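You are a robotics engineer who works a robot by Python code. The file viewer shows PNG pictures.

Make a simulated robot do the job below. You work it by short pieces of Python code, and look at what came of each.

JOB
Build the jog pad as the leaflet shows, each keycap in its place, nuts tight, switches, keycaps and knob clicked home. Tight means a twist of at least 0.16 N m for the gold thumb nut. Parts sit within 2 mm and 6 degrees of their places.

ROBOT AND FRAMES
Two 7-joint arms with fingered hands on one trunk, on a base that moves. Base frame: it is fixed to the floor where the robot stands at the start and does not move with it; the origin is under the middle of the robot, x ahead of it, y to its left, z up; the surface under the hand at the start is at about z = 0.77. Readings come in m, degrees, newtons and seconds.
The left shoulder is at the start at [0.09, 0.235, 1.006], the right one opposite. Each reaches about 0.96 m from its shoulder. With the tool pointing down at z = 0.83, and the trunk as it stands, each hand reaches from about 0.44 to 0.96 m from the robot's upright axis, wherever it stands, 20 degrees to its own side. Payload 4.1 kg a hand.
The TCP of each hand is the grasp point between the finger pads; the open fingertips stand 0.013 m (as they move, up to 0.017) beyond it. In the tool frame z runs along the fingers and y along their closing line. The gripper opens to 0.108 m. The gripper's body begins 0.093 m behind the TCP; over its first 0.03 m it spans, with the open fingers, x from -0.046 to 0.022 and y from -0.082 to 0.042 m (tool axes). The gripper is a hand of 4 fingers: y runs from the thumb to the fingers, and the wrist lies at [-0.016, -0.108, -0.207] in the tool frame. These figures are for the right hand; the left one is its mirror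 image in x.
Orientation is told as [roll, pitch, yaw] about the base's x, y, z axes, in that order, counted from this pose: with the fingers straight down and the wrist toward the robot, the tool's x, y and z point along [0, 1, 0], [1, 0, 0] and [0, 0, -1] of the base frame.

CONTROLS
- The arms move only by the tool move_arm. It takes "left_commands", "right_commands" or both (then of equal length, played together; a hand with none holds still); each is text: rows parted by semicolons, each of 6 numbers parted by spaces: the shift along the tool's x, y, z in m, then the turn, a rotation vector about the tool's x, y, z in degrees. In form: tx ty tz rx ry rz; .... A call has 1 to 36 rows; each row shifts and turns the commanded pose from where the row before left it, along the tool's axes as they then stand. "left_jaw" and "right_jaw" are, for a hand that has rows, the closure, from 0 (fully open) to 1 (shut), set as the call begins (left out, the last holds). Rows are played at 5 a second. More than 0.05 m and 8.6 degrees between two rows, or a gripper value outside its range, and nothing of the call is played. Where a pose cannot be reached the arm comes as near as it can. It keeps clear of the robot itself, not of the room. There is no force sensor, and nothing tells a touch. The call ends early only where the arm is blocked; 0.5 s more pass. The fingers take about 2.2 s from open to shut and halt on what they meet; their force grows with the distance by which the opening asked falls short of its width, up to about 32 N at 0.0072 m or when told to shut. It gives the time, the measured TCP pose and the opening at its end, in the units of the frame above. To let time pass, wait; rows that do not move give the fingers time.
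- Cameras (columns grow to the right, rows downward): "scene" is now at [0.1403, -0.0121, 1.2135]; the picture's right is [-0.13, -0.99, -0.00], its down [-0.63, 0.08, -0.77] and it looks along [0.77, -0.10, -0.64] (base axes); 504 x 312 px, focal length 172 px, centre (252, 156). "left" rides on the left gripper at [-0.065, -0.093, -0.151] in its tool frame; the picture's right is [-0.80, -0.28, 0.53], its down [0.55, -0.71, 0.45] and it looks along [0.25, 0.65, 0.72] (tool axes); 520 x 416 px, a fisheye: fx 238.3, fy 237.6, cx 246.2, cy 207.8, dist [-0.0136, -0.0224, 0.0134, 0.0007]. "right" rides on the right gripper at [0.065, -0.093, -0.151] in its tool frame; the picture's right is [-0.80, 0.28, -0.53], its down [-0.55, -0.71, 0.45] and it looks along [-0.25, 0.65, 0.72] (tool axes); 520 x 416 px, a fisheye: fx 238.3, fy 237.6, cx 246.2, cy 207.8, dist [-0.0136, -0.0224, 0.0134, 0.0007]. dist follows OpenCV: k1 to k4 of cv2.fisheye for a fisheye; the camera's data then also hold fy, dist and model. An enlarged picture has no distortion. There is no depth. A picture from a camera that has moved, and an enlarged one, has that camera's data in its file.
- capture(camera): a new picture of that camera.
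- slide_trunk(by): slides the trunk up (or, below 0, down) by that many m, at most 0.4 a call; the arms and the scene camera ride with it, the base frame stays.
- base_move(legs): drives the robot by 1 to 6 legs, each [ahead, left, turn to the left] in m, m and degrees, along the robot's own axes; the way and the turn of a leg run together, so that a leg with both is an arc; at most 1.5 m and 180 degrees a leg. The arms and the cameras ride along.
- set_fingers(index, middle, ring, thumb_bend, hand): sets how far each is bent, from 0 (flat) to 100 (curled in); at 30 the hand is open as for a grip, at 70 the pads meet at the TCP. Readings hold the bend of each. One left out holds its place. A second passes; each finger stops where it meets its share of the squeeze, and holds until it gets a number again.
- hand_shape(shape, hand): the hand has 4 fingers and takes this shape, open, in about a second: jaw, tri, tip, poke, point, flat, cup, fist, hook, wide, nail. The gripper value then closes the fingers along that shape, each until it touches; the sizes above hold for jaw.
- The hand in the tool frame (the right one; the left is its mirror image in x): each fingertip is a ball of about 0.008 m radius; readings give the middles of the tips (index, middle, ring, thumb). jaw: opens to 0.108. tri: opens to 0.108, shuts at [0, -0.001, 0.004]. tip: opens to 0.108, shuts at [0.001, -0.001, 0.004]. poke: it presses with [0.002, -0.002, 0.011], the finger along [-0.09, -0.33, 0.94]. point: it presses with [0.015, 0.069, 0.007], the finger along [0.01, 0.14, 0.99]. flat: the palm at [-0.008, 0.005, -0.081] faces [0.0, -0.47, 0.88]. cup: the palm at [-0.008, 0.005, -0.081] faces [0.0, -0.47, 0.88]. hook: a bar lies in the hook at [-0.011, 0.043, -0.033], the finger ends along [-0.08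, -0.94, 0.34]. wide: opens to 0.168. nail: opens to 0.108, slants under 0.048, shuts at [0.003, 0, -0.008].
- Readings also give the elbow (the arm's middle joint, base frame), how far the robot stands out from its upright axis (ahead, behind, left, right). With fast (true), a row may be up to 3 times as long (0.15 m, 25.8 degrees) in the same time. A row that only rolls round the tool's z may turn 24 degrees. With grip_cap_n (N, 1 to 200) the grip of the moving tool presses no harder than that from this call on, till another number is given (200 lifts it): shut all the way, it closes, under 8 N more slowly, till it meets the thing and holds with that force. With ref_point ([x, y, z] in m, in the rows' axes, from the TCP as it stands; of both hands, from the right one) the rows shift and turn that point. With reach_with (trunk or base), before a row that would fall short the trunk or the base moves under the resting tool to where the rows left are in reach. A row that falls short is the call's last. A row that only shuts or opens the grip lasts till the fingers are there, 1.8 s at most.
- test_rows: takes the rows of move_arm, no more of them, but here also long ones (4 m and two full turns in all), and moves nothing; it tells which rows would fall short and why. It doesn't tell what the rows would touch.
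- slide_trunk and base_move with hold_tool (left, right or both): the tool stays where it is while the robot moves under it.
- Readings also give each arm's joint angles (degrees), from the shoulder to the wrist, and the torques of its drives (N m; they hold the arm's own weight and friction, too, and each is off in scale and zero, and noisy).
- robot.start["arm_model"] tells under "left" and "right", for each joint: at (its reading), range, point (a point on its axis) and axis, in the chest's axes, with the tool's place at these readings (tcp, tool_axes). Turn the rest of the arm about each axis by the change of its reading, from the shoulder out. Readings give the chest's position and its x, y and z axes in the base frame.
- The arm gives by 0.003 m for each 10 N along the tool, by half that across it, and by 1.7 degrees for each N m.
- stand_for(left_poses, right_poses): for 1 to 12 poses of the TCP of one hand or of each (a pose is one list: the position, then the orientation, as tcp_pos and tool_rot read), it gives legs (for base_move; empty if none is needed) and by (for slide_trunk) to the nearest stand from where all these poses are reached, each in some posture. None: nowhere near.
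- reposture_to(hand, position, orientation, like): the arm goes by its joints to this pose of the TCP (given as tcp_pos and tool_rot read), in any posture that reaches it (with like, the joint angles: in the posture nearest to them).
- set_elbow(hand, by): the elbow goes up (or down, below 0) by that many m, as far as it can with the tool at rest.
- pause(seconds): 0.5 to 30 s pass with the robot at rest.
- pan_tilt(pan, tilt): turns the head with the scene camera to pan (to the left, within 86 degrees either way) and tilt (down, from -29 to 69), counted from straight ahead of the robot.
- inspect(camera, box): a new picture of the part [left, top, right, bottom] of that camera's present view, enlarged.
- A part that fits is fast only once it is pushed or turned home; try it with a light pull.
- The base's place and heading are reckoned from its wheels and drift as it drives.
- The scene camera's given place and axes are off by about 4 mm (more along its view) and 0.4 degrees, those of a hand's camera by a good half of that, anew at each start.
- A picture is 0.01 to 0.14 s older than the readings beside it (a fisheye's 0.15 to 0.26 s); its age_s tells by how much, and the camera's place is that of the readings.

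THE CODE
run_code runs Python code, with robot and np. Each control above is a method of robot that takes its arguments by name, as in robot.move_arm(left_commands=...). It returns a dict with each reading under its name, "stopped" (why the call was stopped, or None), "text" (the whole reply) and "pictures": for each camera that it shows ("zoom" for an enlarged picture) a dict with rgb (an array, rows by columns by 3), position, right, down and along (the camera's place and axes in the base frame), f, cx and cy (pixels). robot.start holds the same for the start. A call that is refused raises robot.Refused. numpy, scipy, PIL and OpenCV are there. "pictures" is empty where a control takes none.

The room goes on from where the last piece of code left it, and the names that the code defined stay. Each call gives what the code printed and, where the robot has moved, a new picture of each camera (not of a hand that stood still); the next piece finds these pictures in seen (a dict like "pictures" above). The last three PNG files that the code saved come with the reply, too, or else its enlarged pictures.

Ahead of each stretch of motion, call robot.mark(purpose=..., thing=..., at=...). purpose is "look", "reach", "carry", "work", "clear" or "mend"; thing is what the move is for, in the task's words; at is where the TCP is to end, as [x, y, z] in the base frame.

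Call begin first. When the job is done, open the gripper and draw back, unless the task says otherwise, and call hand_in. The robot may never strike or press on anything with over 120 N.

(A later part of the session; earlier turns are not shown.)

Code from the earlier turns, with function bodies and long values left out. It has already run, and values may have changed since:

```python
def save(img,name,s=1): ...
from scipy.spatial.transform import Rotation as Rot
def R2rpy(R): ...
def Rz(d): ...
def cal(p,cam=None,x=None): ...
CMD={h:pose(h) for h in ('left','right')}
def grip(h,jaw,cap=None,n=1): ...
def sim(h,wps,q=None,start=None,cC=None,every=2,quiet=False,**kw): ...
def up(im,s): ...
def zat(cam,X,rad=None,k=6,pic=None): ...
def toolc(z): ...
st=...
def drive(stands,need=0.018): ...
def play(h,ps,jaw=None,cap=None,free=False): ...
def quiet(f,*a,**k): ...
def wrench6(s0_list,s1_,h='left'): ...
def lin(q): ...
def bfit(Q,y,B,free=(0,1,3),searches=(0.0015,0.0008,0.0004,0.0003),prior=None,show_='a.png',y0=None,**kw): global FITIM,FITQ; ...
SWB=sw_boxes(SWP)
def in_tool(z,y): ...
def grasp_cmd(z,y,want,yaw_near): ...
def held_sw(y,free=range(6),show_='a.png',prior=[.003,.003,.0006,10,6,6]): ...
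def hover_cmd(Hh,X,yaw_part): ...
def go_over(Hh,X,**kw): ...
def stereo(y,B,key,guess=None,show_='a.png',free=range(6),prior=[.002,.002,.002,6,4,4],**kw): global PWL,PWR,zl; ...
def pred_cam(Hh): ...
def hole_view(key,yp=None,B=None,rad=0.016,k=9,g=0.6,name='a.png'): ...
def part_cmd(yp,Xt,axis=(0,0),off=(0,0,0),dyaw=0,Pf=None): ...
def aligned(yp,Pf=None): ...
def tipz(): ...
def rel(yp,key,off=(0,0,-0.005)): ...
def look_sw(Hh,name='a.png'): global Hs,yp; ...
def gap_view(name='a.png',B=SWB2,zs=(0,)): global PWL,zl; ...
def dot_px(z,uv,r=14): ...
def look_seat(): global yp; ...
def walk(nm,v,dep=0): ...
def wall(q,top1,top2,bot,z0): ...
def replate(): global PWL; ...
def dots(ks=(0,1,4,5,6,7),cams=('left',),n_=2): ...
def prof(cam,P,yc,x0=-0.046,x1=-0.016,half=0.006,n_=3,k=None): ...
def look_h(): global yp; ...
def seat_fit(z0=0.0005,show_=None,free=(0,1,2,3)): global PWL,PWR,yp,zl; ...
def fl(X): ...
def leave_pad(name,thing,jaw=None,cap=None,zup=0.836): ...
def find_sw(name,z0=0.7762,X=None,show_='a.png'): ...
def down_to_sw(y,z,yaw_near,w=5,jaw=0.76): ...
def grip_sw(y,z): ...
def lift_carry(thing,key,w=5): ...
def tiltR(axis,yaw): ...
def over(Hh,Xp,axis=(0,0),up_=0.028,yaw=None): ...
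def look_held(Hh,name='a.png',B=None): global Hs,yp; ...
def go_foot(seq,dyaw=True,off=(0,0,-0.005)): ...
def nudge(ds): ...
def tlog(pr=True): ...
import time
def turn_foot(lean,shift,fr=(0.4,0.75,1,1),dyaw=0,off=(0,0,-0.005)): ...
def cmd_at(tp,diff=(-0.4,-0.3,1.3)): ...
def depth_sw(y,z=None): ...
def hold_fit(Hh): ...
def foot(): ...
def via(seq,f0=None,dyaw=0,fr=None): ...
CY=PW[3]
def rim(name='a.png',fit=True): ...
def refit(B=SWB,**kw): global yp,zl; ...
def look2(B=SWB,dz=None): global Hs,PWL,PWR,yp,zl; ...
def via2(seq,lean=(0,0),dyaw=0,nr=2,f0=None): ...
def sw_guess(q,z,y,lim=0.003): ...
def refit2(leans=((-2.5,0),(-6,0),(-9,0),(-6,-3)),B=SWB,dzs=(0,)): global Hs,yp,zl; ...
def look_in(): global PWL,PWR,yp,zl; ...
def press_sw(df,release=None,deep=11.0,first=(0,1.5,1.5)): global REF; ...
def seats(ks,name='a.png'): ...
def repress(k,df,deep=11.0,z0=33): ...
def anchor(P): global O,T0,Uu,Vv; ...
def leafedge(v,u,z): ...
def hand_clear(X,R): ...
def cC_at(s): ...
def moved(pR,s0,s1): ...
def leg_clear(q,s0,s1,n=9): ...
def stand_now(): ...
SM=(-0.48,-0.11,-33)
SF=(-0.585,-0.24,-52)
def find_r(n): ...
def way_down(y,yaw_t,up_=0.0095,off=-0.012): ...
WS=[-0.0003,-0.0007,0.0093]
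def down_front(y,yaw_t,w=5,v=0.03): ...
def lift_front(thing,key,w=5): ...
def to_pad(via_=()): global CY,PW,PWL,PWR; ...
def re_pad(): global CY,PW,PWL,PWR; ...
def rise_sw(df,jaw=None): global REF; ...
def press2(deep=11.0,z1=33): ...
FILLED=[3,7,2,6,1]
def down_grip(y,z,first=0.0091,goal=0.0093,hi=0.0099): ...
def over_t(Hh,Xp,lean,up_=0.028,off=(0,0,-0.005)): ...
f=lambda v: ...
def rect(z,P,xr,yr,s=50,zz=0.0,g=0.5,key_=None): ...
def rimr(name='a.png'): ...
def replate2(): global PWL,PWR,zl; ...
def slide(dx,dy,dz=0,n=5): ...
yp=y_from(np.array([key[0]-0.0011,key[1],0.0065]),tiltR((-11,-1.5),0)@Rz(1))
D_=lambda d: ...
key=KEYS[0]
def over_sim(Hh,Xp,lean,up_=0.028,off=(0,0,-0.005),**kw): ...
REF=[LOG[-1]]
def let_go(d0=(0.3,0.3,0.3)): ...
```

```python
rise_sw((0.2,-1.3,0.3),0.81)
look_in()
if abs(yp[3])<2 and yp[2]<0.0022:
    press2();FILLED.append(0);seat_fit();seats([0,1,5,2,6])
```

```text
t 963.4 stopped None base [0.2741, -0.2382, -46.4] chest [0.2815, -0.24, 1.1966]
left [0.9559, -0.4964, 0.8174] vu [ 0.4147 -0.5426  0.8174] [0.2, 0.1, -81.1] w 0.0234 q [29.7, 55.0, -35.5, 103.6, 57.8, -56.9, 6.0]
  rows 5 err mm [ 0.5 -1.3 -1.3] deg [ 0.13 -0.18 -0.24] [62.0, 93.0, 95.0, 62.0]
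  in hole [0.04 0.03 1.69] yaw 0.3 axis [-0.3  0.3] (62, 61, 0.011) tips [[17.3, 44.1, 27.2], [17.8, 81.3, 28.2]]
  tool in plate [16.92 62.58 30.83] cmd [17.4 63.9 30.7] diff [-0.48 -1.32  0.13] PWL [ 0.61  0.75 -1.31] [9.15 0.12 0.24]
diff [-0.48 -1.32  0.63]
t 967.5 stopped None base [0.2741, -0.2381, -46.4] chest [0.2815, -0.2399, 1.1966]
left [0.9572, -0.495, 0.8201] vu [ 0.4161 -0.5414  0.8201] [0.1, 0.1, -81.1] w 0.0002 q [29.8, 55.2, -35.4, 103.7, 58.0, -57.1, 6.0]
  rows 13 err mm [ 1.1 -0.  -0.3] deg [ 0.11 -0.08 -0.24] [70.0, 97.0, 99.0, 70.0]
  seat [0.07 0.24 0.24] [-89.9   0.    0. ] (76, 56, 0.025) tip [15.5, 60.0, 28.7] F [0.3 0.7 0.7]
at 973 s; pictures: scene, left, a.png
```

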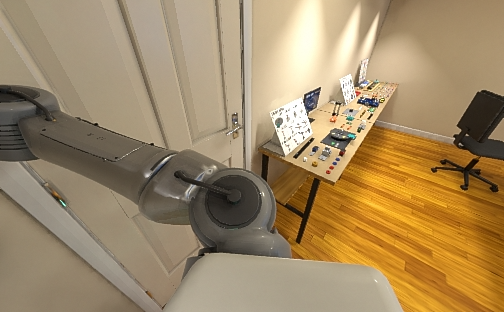

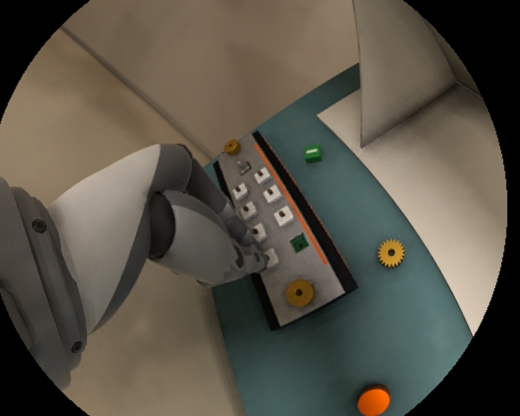

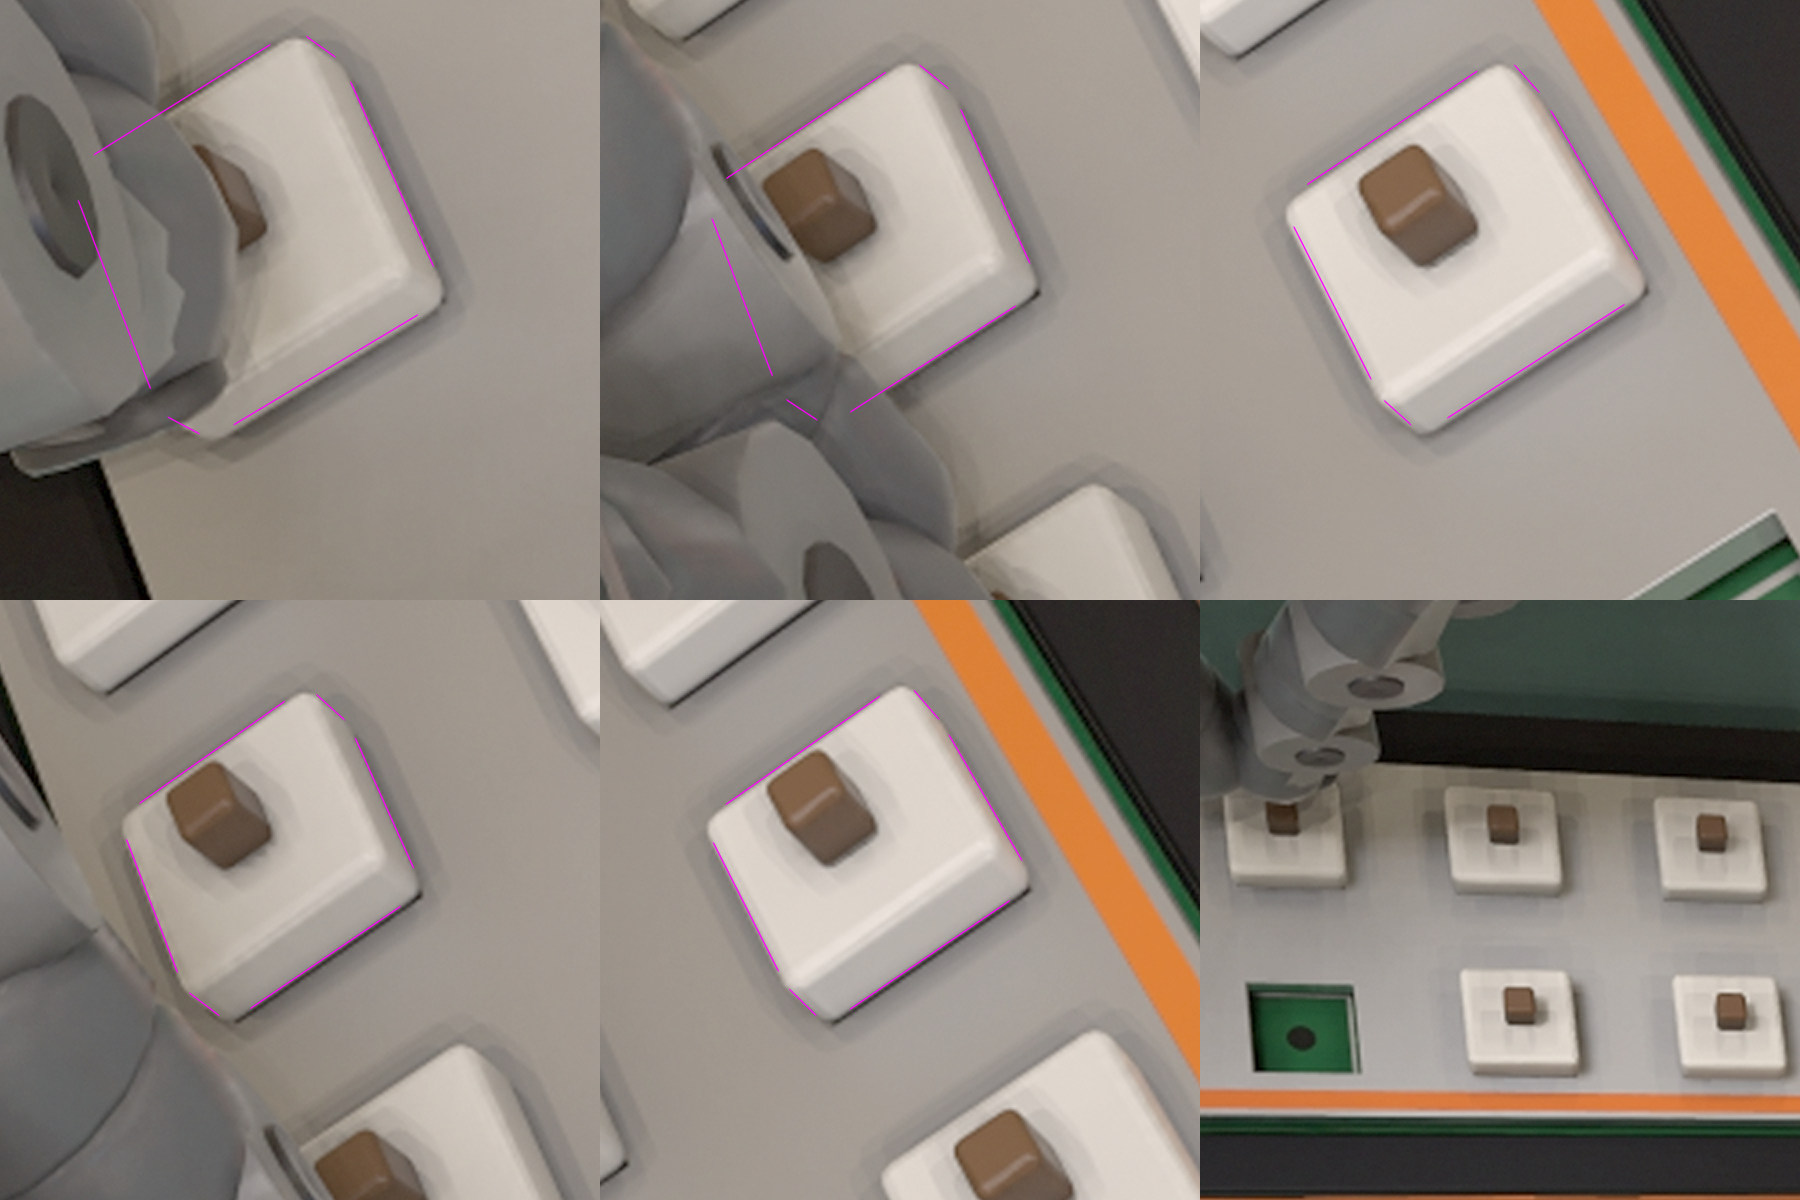

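```python
leave_pad('s8','switch',0.78,6); drive([SM,SF],need=0.02); time.sleep(0.8); ys=find_r('s8')
wp=way_down(ys,-108,0.012);o=sim('left',wp,v=0.03,w=5,blend=0.02)
```

```text
rows 7 worst (0.039, 'leaf', 2, 6) end [  8  78 -22 129  73 -50  -1] 
t 975.3 stopped None base [0.2741, -0.2382, -46.4] chest [0.2801, -0.2392, 1.196]
left [0.8781, -0.3503, 0.8752] vu [ 0.3542 -0.3886  0.8752] [0.0, 0.1, -92.7] w 0.0225 q [8.5, 78.6, -22.3, 128.9, 73.5, -49.4, -1.6]
  rows 7 err mm [-0.9 -1.2  0.2] deg [ 0.1 -0.  -0.3] [61.0, 93.0, 95.0, 61.0]
(0.04, 'leaf')
base clearance {'left': (0.031, 'leaf', 0, 0.1), 'right': (0.07, 'right', 1, 1.0)}
t 978.8 stopped None base [-0.0705, -0.3101, -45.6] chest [-0.0676, -0.3111, 1.1964]
left [0.5325, -0.4104, 0.8759] vu [ 0.004  -0.4086  0.8759] [-0.1, 0.2, -91.6] w 0.0225 q [8.8, 78.5, -22.4, 128.6, 73.8, -49.5, -1.9]
bfit [  0.6125  -0.6825   0.7762 -11.1455   0.       0.    ] (64, 62, 0.025)
  vu [ 0.0523 -0.6881  0.7762] table yaw -17.7
0 [ 0.005 -0.42   0.874] [ 11  77 -24 128  73 -51  -1] ((0.209, 'leaf'), (0.15, 'leaf'), (0.114, 'leaf')) 
2 [ 0.011 -0.47   0.867] [ 21  70 -29 122  72 -56  -3] ((0.181, 'table'), (0.139, 'leaf'), (0.106, 'leaf')) 
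4 [ 0.017 -0.525  0.859] [ 29  63 -34 114  72 -59  -6] ((0.159, 'table'), (0.127, 'leaf'), (0.097, 'leaf')) 
6 [ 0.023 -0.58   0.85 ] [ 36  56 -37 105  72 -61  -9] ((0.141, 'leaf'), (0.115, 'leaf'), (0.087, 'leaf')) 
8 [ 0.029 -0.636  0.842] [ 43  49 -40  95  73 -61 -14] ((0.136, 'leaf'), (0.103, 'leaf'), (0.078, 'leaf')) 
10 [ 0.042 -0.684  0.823] [ 48  42 -43  81  75 -60 -22] ((0.137, 'leaf'), (0.082, 'leaf'), (0.058, 'leaf')) 
12 [ 0.052 -0.689  0.798] [ 48  40 -43  75  76 -59 -27] ((0.127, 'leaf'), (0.061, 'leaf'), (0.037, 'leaf')) 
rows 13 worst (0.037, 'leaf', 2, 12) end [ 48  40 -43  75  76 -59 -27]
at 979 s; pictures: scene, right, left, a.png
```

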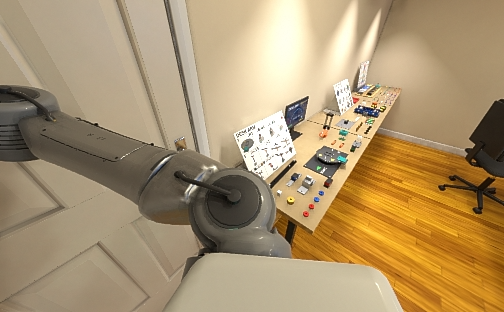

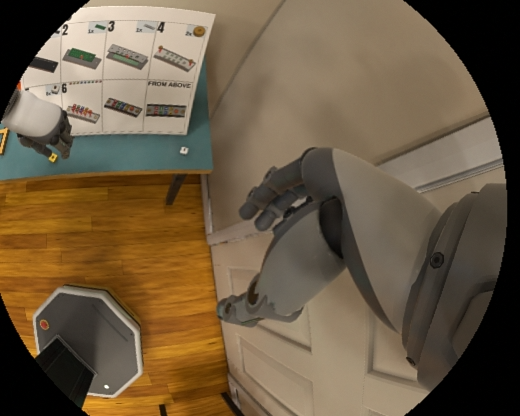

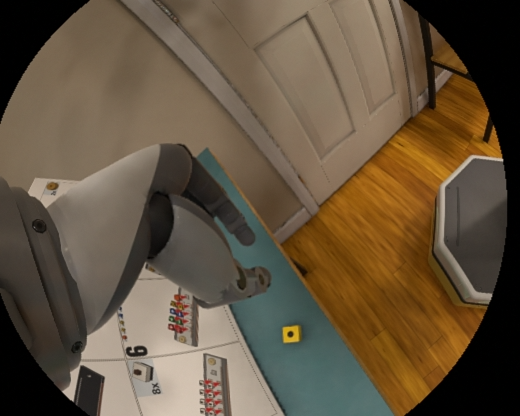

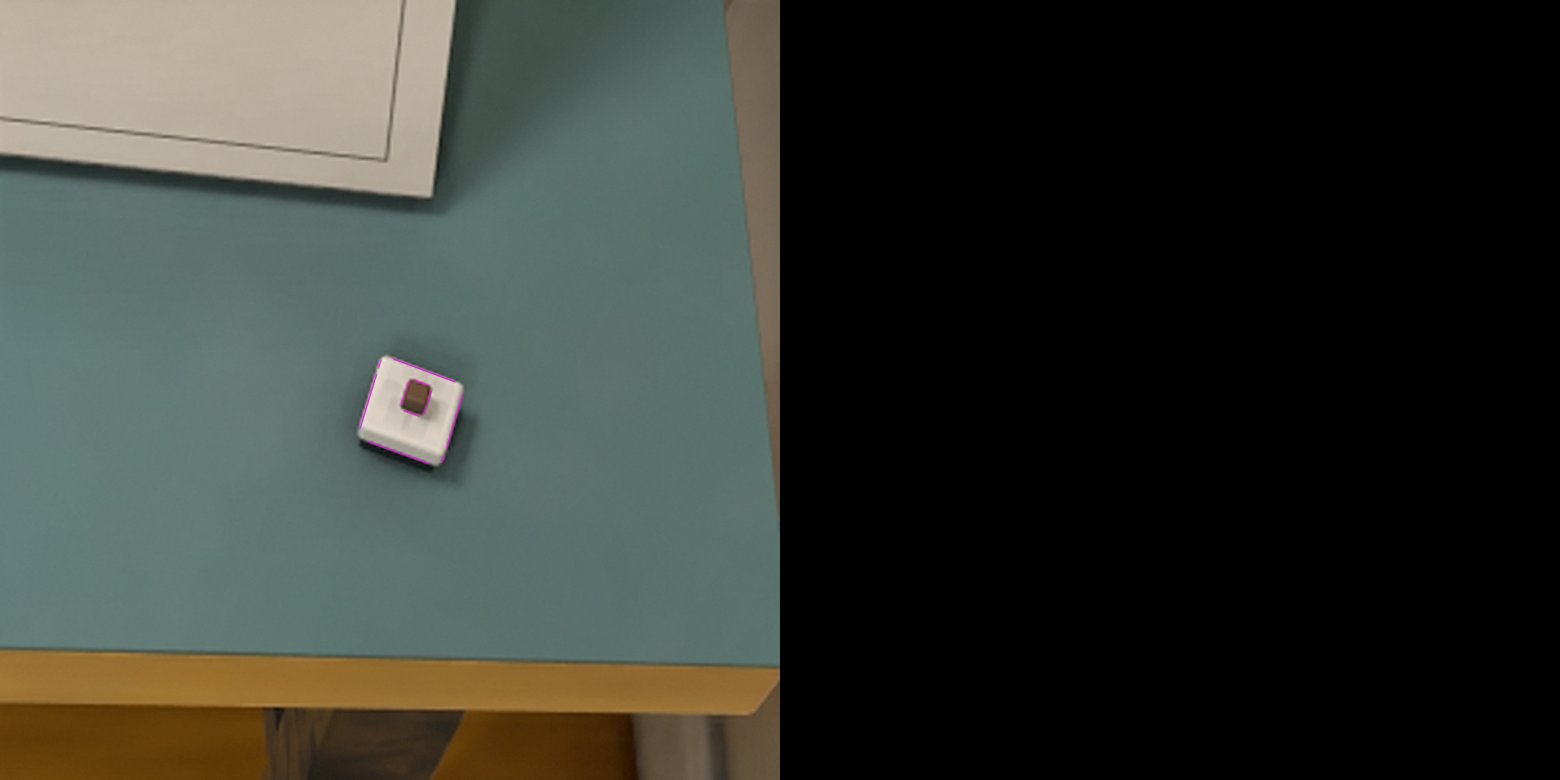

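```python
ys,z=down_front(ys,-108)
ys,z=depth_sw(ys,z);tg=grasp_cmd(z,ys,[WS[0],WS[1],0.0099],R2rpy(CMD['left'][1])[2]);p0,R0=CMD['left']
if np.degrees(Rot.from_matrix(tg[1]@R0.T).magnitude())<0.8: tg=(tg[0],R0)
play('left',[(p0+(tg[0]-p0)*s_,tg[1]) for s_ in (0.45,0.8,1,1)])
ys,z=depth_sw(ys);print(np.round(in_tool(z,ys)[0]*1000,2),in_tool(z,ys)[2]);save(up(z['rgb'],2),'a.png')
```

```text
rows 13 worst (0.037, 'leaf', 2, 12) end [ 48  40 -43  75  76 -59 -27] 
t 981.8 stopped None base [-0.0704, -0.3099, -45.6] chest [-0.0651, -0.3124, 1.1966]
left [0.6148, -0.684, 0.7967] vu [ 0.0543 -0.6899  0.7967] [-0.1, -0.1, -101.4] w 0.0225 q [48.0, 39.9, -42.7, 75.1, 75.8, -58.5, -27.4]
  rows 14 err mm [ 2.1 -0.7 -0.8] deg [-0.08  0.12 -0.25] [61.0, 93.0, 95.0, 61.0]
(0.032, 'leaf')
bfit [  0.6127  -0.6783   0.7762 -11.3809   0.       0.    ] (67, 45, 0.028)
  in tool [-1.8 -4.9 19.7] -0.06449889979009527 0.0225
  by size [-0.6 -2.9 23.2] by table [-1.9 -4.7 19.7] cmd z-table 21.3 (75, 66, 0.021)
t 982.9 stopped None base [-0.0704, -0.3099, -45.6] chest [-0.0651, -0.3125, 1.1965]
left [0.6137, -0.6816, 0.7845] vu [ 0.0535 -0.6873  0.7845] [-0.1, -0.2, -101.4] w 0.0225 q [47.1, 39.5, -42.8, 74.6, 75.5, -57.6, -28.2]
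  rows 4 err mm [ 1.3 -1.4 -1.1] deg [-0.18  0.14 -0.25] [61.0, 93.0, 95.0, 61.0]
  by size [-0.5 -2.4  8.8] by table [-0.7 -2.7  8.3] cmd z-table 9.4 (50, 35, 0.018)
[-0.56 -2.55  8.6 ] -0.11643084053855546
at 983 s; pictures: scene, left, a.png
```

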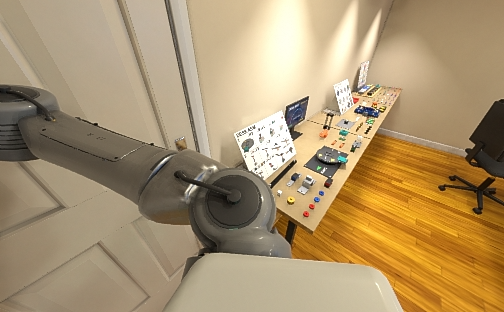

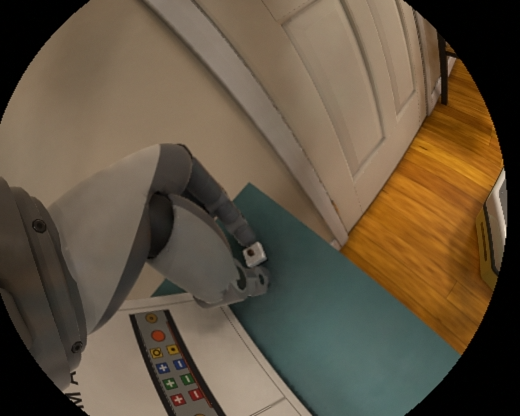

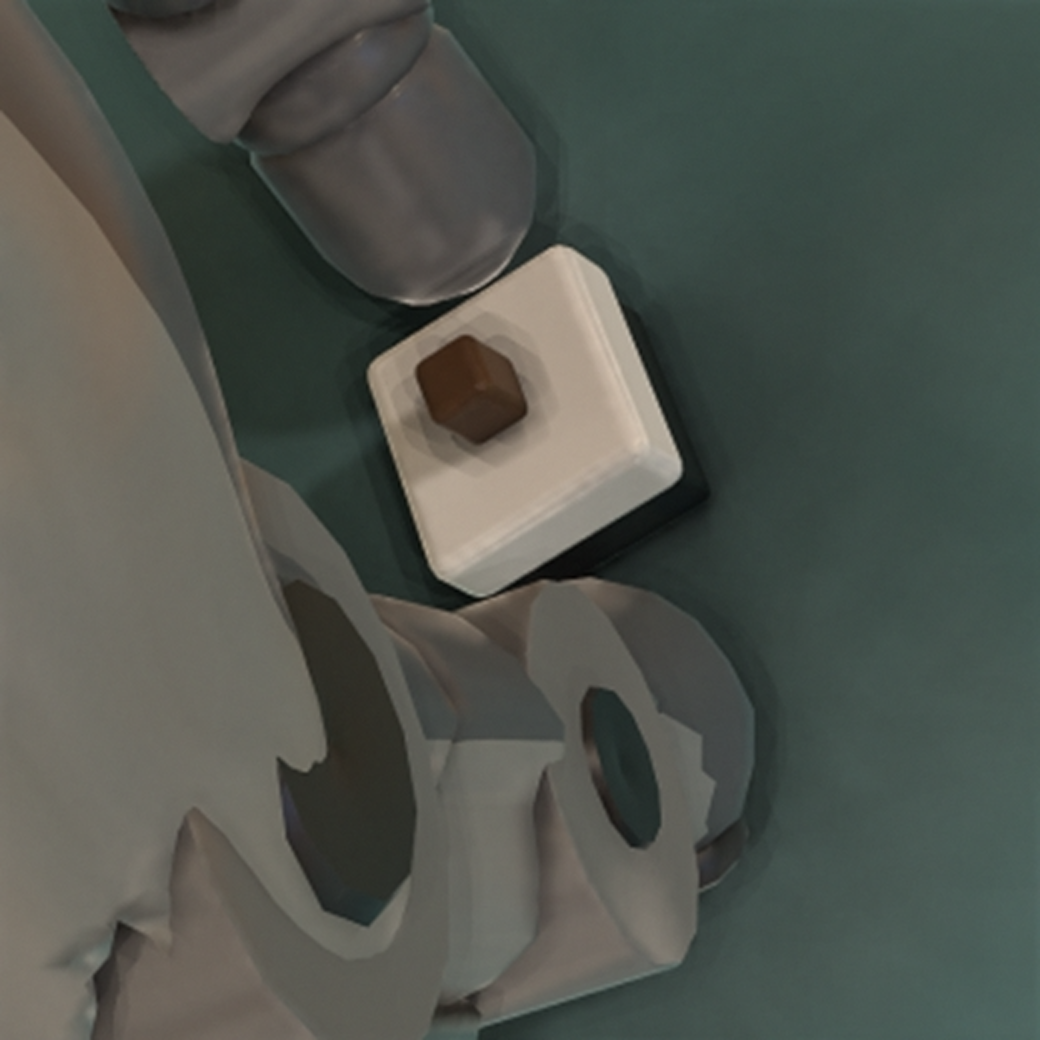

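```python
pt,Rt_=toolc(z)
for g in ([-0.0007,0,0.009],[-0.0007,-0.001,0.009],[0,0,0.010]):
    y=np.r_[pt+Rt_@np.array(g),ys[3:]]
    y1=bfit([cal(z)],y,SWB,free=(0,1,2,3),prior=[.003,.003,.004,5,1,1],searches=(0.0012,0.0008,0.0005,0.0003,0.0003),show_='a.png')
    o=cal(z)['position'];y2=y1.copy();y2[:3]=o+(y1[:3]-o)*(0.7762-o[2])/(y1[2]-o[2]);print(np.round(in_tool(z,y1)[0]*1000,1),np.round(in_tool(z,y2)[0]*1000,1))
```

```text
bfit [  0.6119  -0.6827   0.7754 -11.2936   0.       0.    ] (91, 83, 0.021)
[-0.4  0.8  9. ] [-0.7  0.4  8.3]
bfit [  0.6119  -0.6827   0.7754 -11.2951   0.       0.    ] (91, 83, 0.02)
[-0.4  0.8  9. ] [-0.7  0.4  8.3]
bfit [  0.6119  -0.6827   0.7754 -11.2942   0.       0.    ] (91, 83, 0.022)
[-0.4  0.9  9. ] [-0.7  0.4  8.3]
at 983 s; pictures: a.png
```

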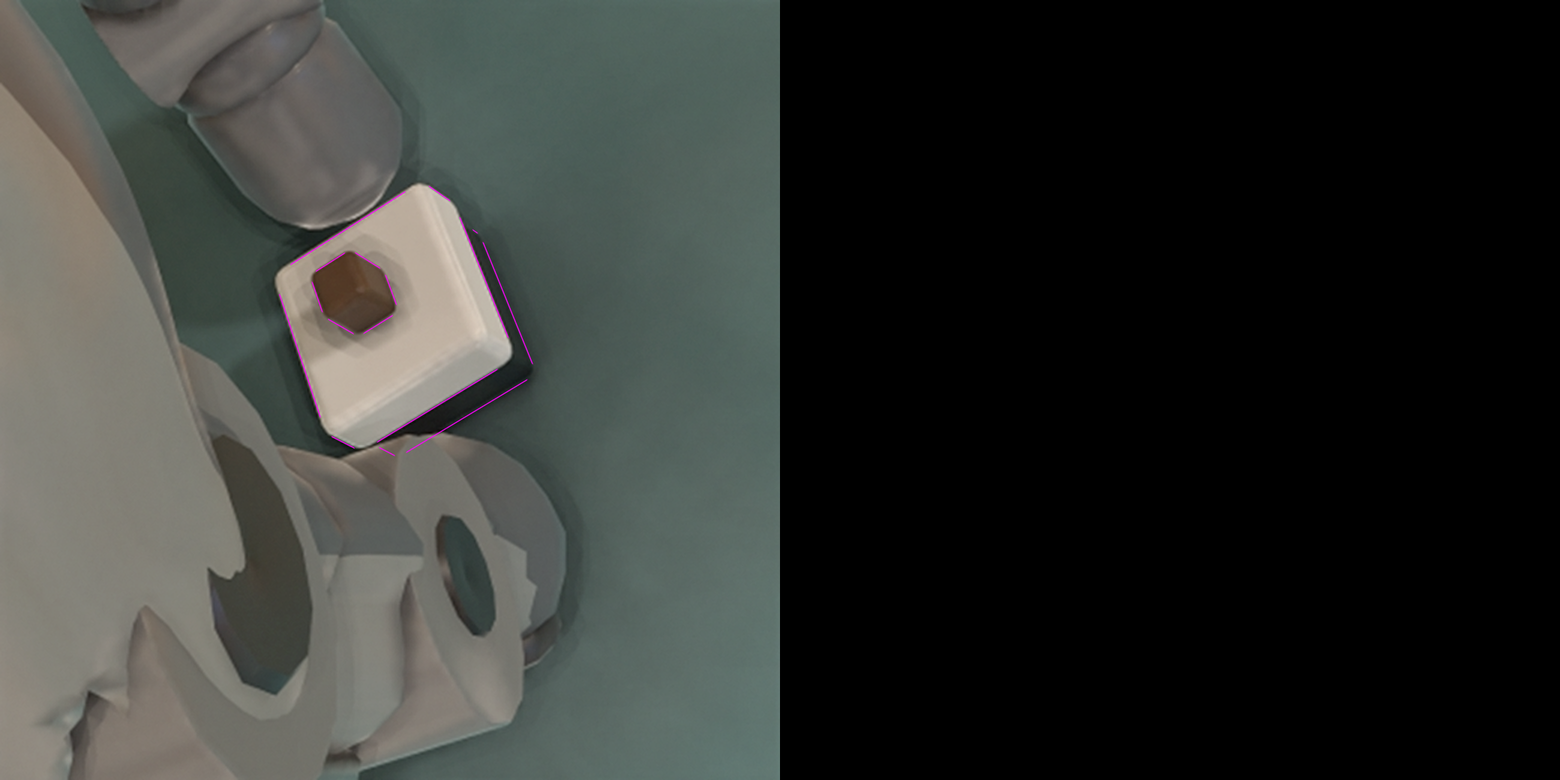

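```python
def depth2(y,g=(-0.0005,0,0.0095)):
    z=zat('left',y[:3]+[0,0,0.004],0.03);pt,Rt_=toolc(z);y=np.r_[pt+Rt_@np.array(g),y[3:]]
    y1=quiet(bfit,[cal(z)],y,SWB,free=(0,1,2,3),prior=[.003,.003,.004,5,1,1],searches=(0.0012,0.0008,0.0005,0.0003,0.0003),show_='a.png')[0]
    o=cal(z)['position'];y2=y1.copy();y2[:3]=o+(y1[:3]-o)*(0.7762-o[2])/(y1[2]-o[2]);print(np.round(in_tool(z,y1)[0]*1000,1),np.round(in_tool(z,y2)[0]*1000,1),FITQ);return y1,z
ys=y1
p0,R0=CMD['left'];play('left',[(p0+[0,0,0.0015]+R0[:,1]*0.001,R0)]*2);ys,z=depth2(ys)
```

```text
t 983.4 stopped None base [-0.0704, -0.3099, -45.6] chest [-0.0651, -0.3125, 1.1965]
left [0.6117, -0.6822, 0.7866] vu [ 0.0515 -0.6877  0.7866] [0.0, -0.2, -101.4] w 0.0225 q [47.2, 39.6, -42.8, 74.7, 75.5, -57.7, -28.0]
  rows 2 err mm [-0.5 -1.  -0.5] deg [-0.2   0.04 -0.25] [61.0, 93.0, 95.0, 61.0]
[-0.5  0.3  9.1] [ 0.   1.1 10.4] (88, 82, 0.021)
at 983 s; pictures: scene, a.png
```

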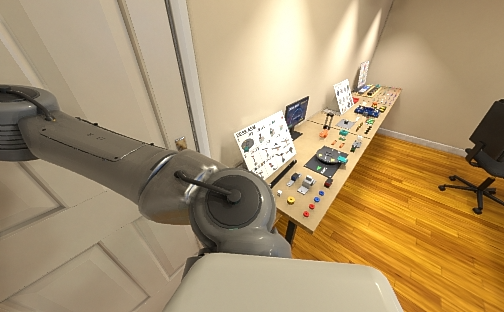

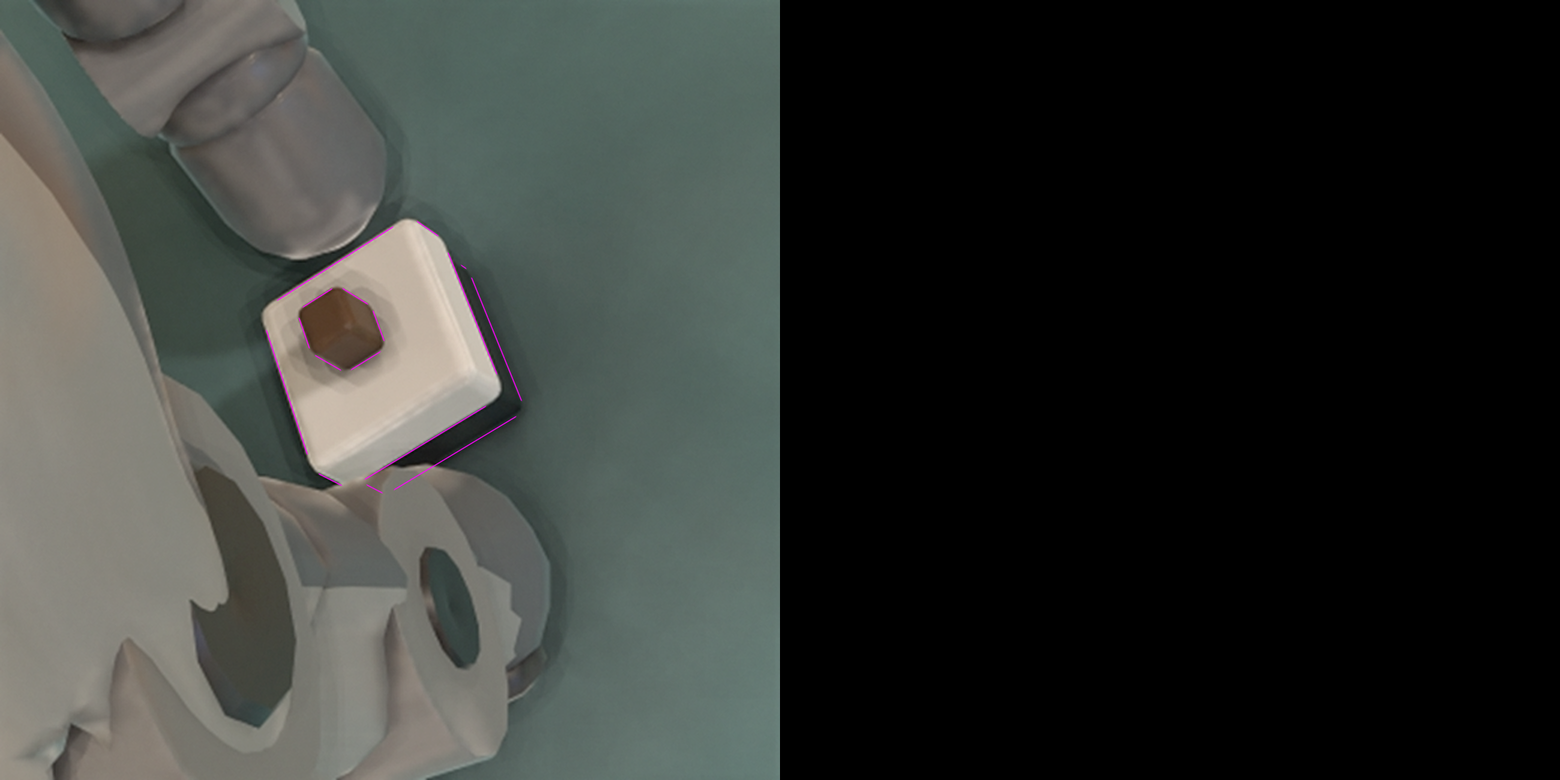

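```python
p0,R0=CMD['left'];play('left',[(p0+[0,0,0.0008]+R0[:,1]*0.0003,R0)]);ys,z=depth2(ys);h=in_tool(z,ys)[0][2]
if 0.0094<h<0.0104:
    grip('left',1.0,5);ys,Hs,z=held_sw(ys)
```

```text
t 983.9 stopped None base [-0.0704, -0.3099, -45.6] chest [-0.0651, -0.3125, 1.1965]
left [0.6136, -0.6828, 0.7865] vu [ 0.0533 -0.6885  0.7865] [0.0, -0.2, -101.4] w 0.0225 q [47.3, 39.6, -42.8, 74.7, 75.5, -57.8, -28.0]
  rows 1 err mm [ 1.5 -1.3 -1.4] deg [-0.2   0.04 -0.25] [61.0, 93.0, 95.0, 61.0]
[-0.6  0.1 10.2] [-0.3  0.5 10.9] (88, 78, 0.022)
t 985.8 stopped None base [-0.0704, -0.3099, -45.6] chest [-0.0655, -0.3122, 1.1966]
left [0.6135, -0.683, 0.7868] vu [ 0.0531 -0.6887  0.7868] [0.0, -0.2, -101.4] w 0.0069 q [47.4, 39.5, -42.8, 74.6, 75.5, -57.8, -28.0]
   [65.0, 99.0, 100.0, 66.0] [[-0.0019, 0.0113, 0.0049], [0.0089, -0.0025, -0.0612], [0.027, -0.0064, -0.0681], [0.0, -0.0154, 0.0037]]
bfit [  0.6133  -0.6798   0.7759 -12.5665  -0.2126  -0.7301] (56, 51, 0.023)
  in tool [-0.9 -2.7 11.5] yaw -1.3 axis in tool [-0.2 -0.7]
at 986 s; pictures: scene, left, a.png
```

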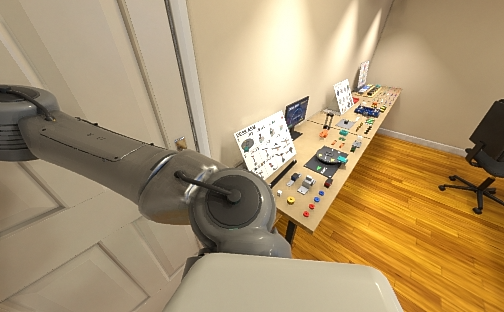

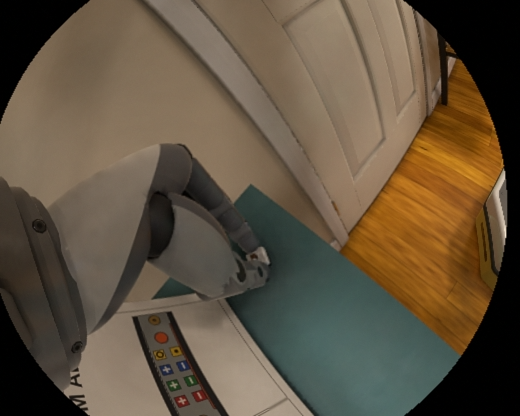

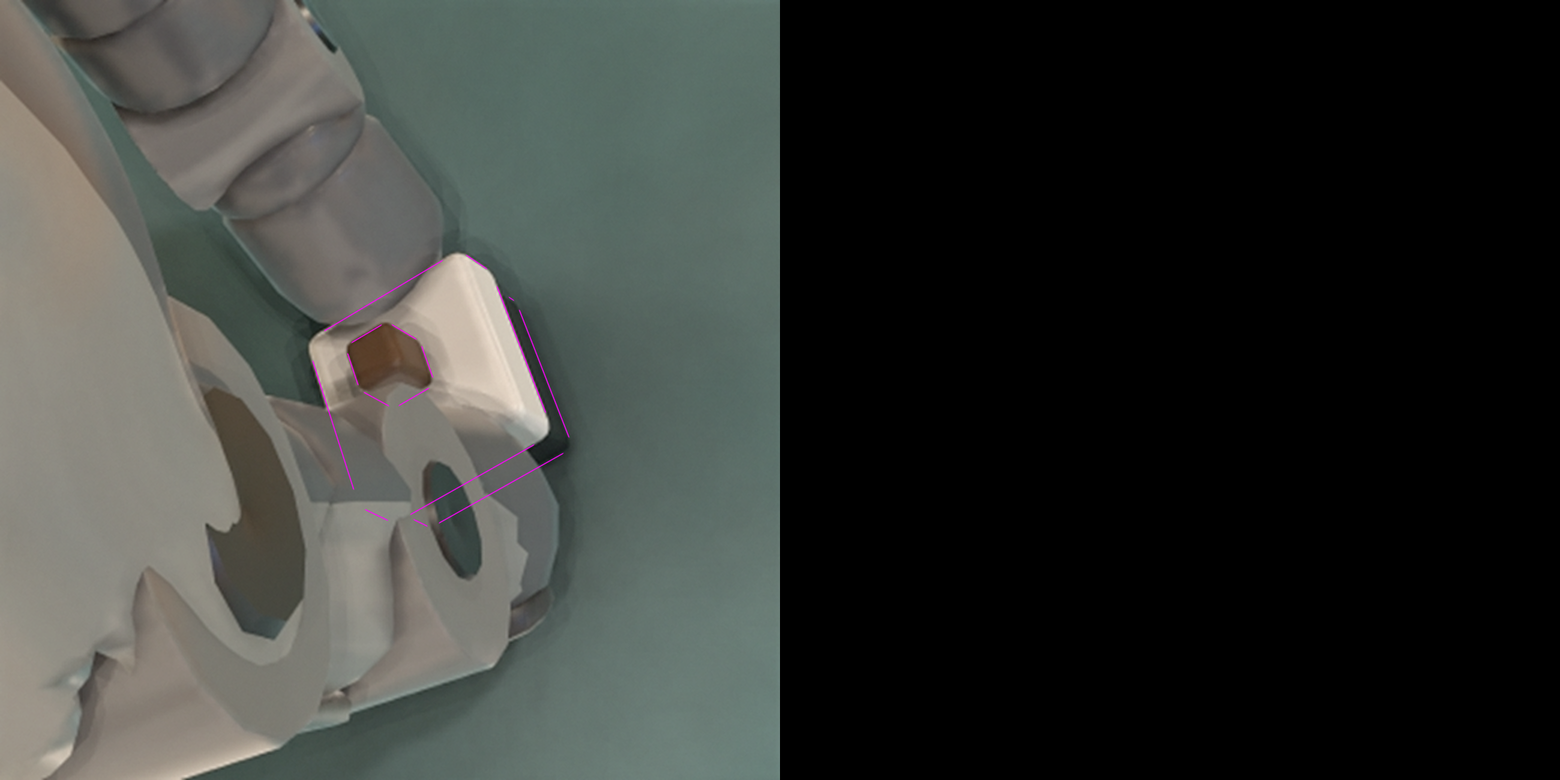

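```python
robot.mark(purpose='mend',thing='switch',at=fl(CMD['left'][0]))
p0,R0=CMD['left'];play('left',[(p0,R0),(p0+[0,0,-0.0007]-R0[:,1]*0.001,R0),(p0+[0,0,-0.0013]-R0[:,1]*0.0015,R0),(p0+[0,0,-0.0013]-R0[:,1]*0.0015,R0)],jaw=0.79,cap=5);ys,z=depth2(ys,(-0.0006,-0.0015,0.0098))
```

```text
t 987.6 stopped None base [-0.0704, -0.3099, -45.6] chest [-0.0651, -0.3126, 1.1965]
left [0.6119, -0.6808, 0.7834] vu [ 0.0518 -0.6863  0.7834] [-0.1, -0.2, -101.4] w 0.0234 q [47.1, 39.5, -42.8, 74.6, 75.4, -57.6, -28.1]
  rows 4 err mm [-0.5 -0.8 -3.2] deg [-0.18  0.14 -0.25] [61.0, 93.0, 95.0, 61.0]
[-0.8 -2.   8.1] [-1.1 -2.4  7.5] (83, 76, 0.02)
at 988 s; pictures: scene, left, a.png
```

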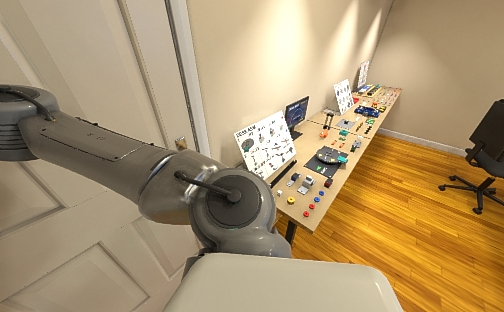

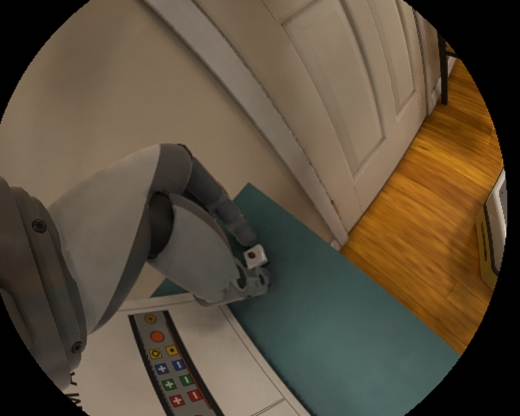

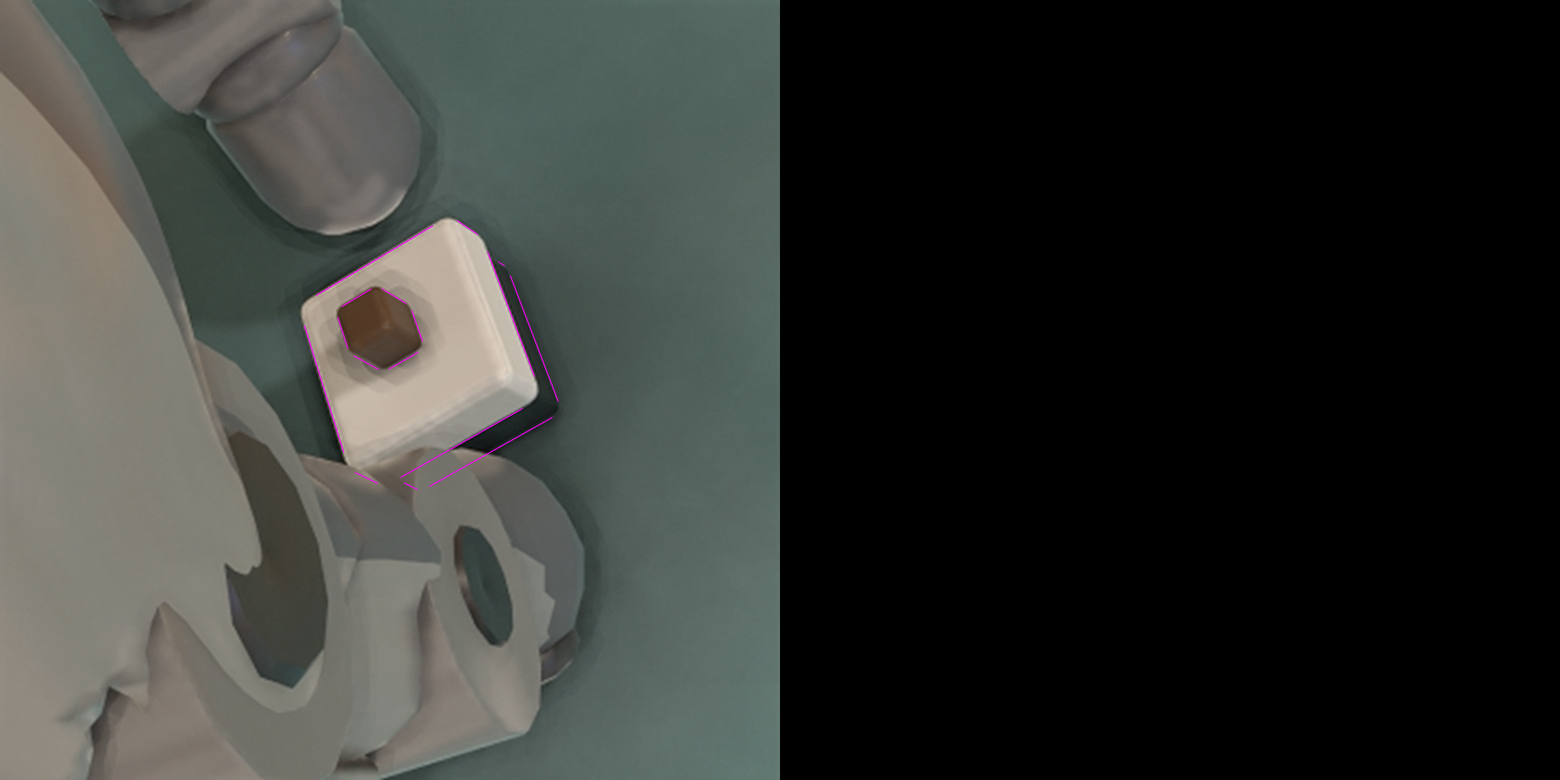

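```python
p0,R0=CMD['left'];play('left',[(p0+[0,0,0.0007]-R0[:,1]*0.0008,R0)]);ys,z=depth2(ys,(-0.0006,-0.0012,0.009))
```

```text
t 988.0 stopped None base [-0.0704, -0.3099, -45.6] chest [-0.0651, -0.3125, 1.1965]
left [0.6124, -0.6792, 0.7852] vu [ 0.0525 -0.6848  0.7852] [0.0, -0.2, -101.4] w 0.0234 q [47.0, 39.7, -42.8, 75.0, 75.4, -57.6, -28.0]
  rows 1 err mm [-0.2  0.1 -2.1] deg [-0.2   0.04 -0.25] [61.0, 93.0, 95.0, 61.0]
[-0.6 -1.6  8.1] [-0.3 -1.2  8.7] (84, 76, 0.02)
at 988 s; pictures: scene, a.png
```

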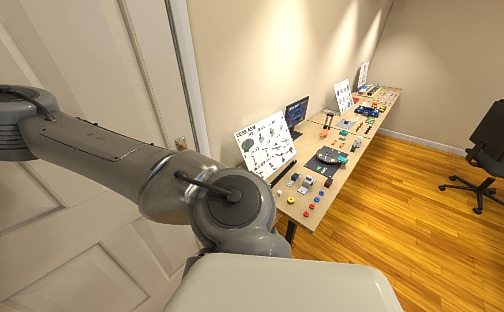

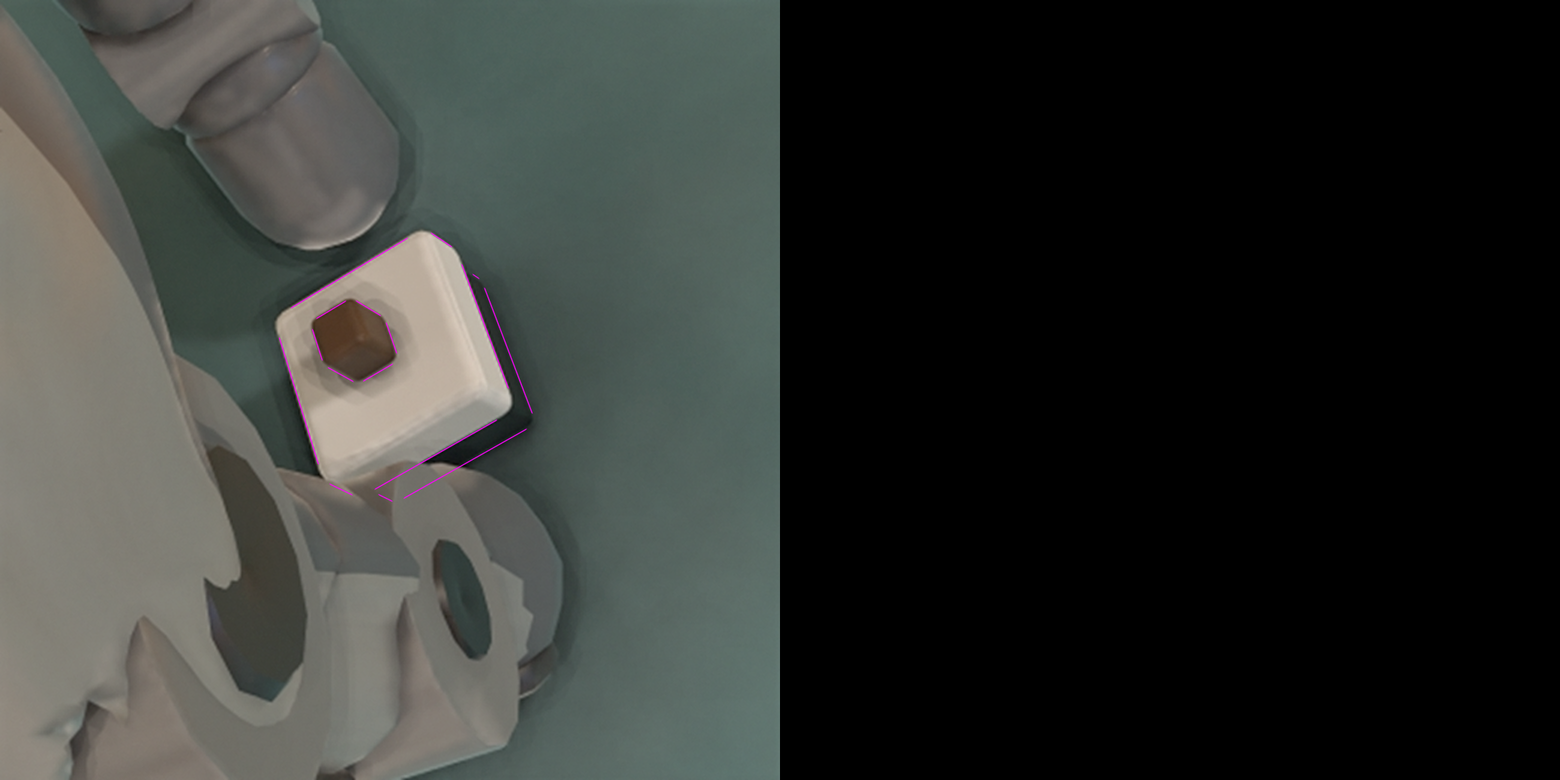

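```python
p0,R0=CMD['left'];play('left',[(p0+[0,0,0.0010]-R0[:,1]*0.0005,R0)]);ys,z=depth2(ys,(-0.0006,-0.001,0.009));h=in_tool(z,ys)[0][2]
if 0.0087<h<0.0097:
    grip('left',1.0,5);ys,Hs,z=held_sw(ys)
```

```text
t 988.7 stopped None base [-0.0704, -0.3099, -45.6] chest [-0.0651, -0.3124, 1.1965]
left [0.6134, -0.6791, 0.7856] vu [ 0.0535 -0.6848  0.7856] [0.0, -0.2, -101.4] w 0.0234 q [47.0, 39.8, -42.7, 75.0, 75.5, -57.7, -28.0]
  rows 1 err mm [ 0.7 -0.3 -2.7] deg [-0.2   0.04 -0.25] [61.0, 93.0, 95.0, 61.0]
[-0.9  0.1  9.4] [-1.  -0.   9.1] (89, 81, 0.022)
t 990.0 stopped None base [-0.0704, -0.3099, -45.6] chest [-0.0652, -0.3124, 1.1966]
left [0.6132, -0.6791, 0.7858] vu [ 0.0533 -0.6848  0.7858] [0.0, -0.2, -101.4] w 0.0107 q [47.1, 39.7, -42.7, 75.0, 75.5, -57.8, -28.0]
   [65.0, 96.0, 98.0, 66.0] [[-0.0008, 0.0131, 0.0036], [0.0092, -0.0034, -0.0553], [0.0265, -0.0076, -0.0643], [0.0003, -0.014, 0.0026]]
bfit [  0.6136  -0.6773   0.7763 -12.5454  -0.3882  -0.622 ] (68, 53, 0.014)
  in tool [-1.5 -2.5  9.2] yaw -1.3 axis in tool [-0.4 -0.7]
at 990 s; pictures: scene, left, a.png
```

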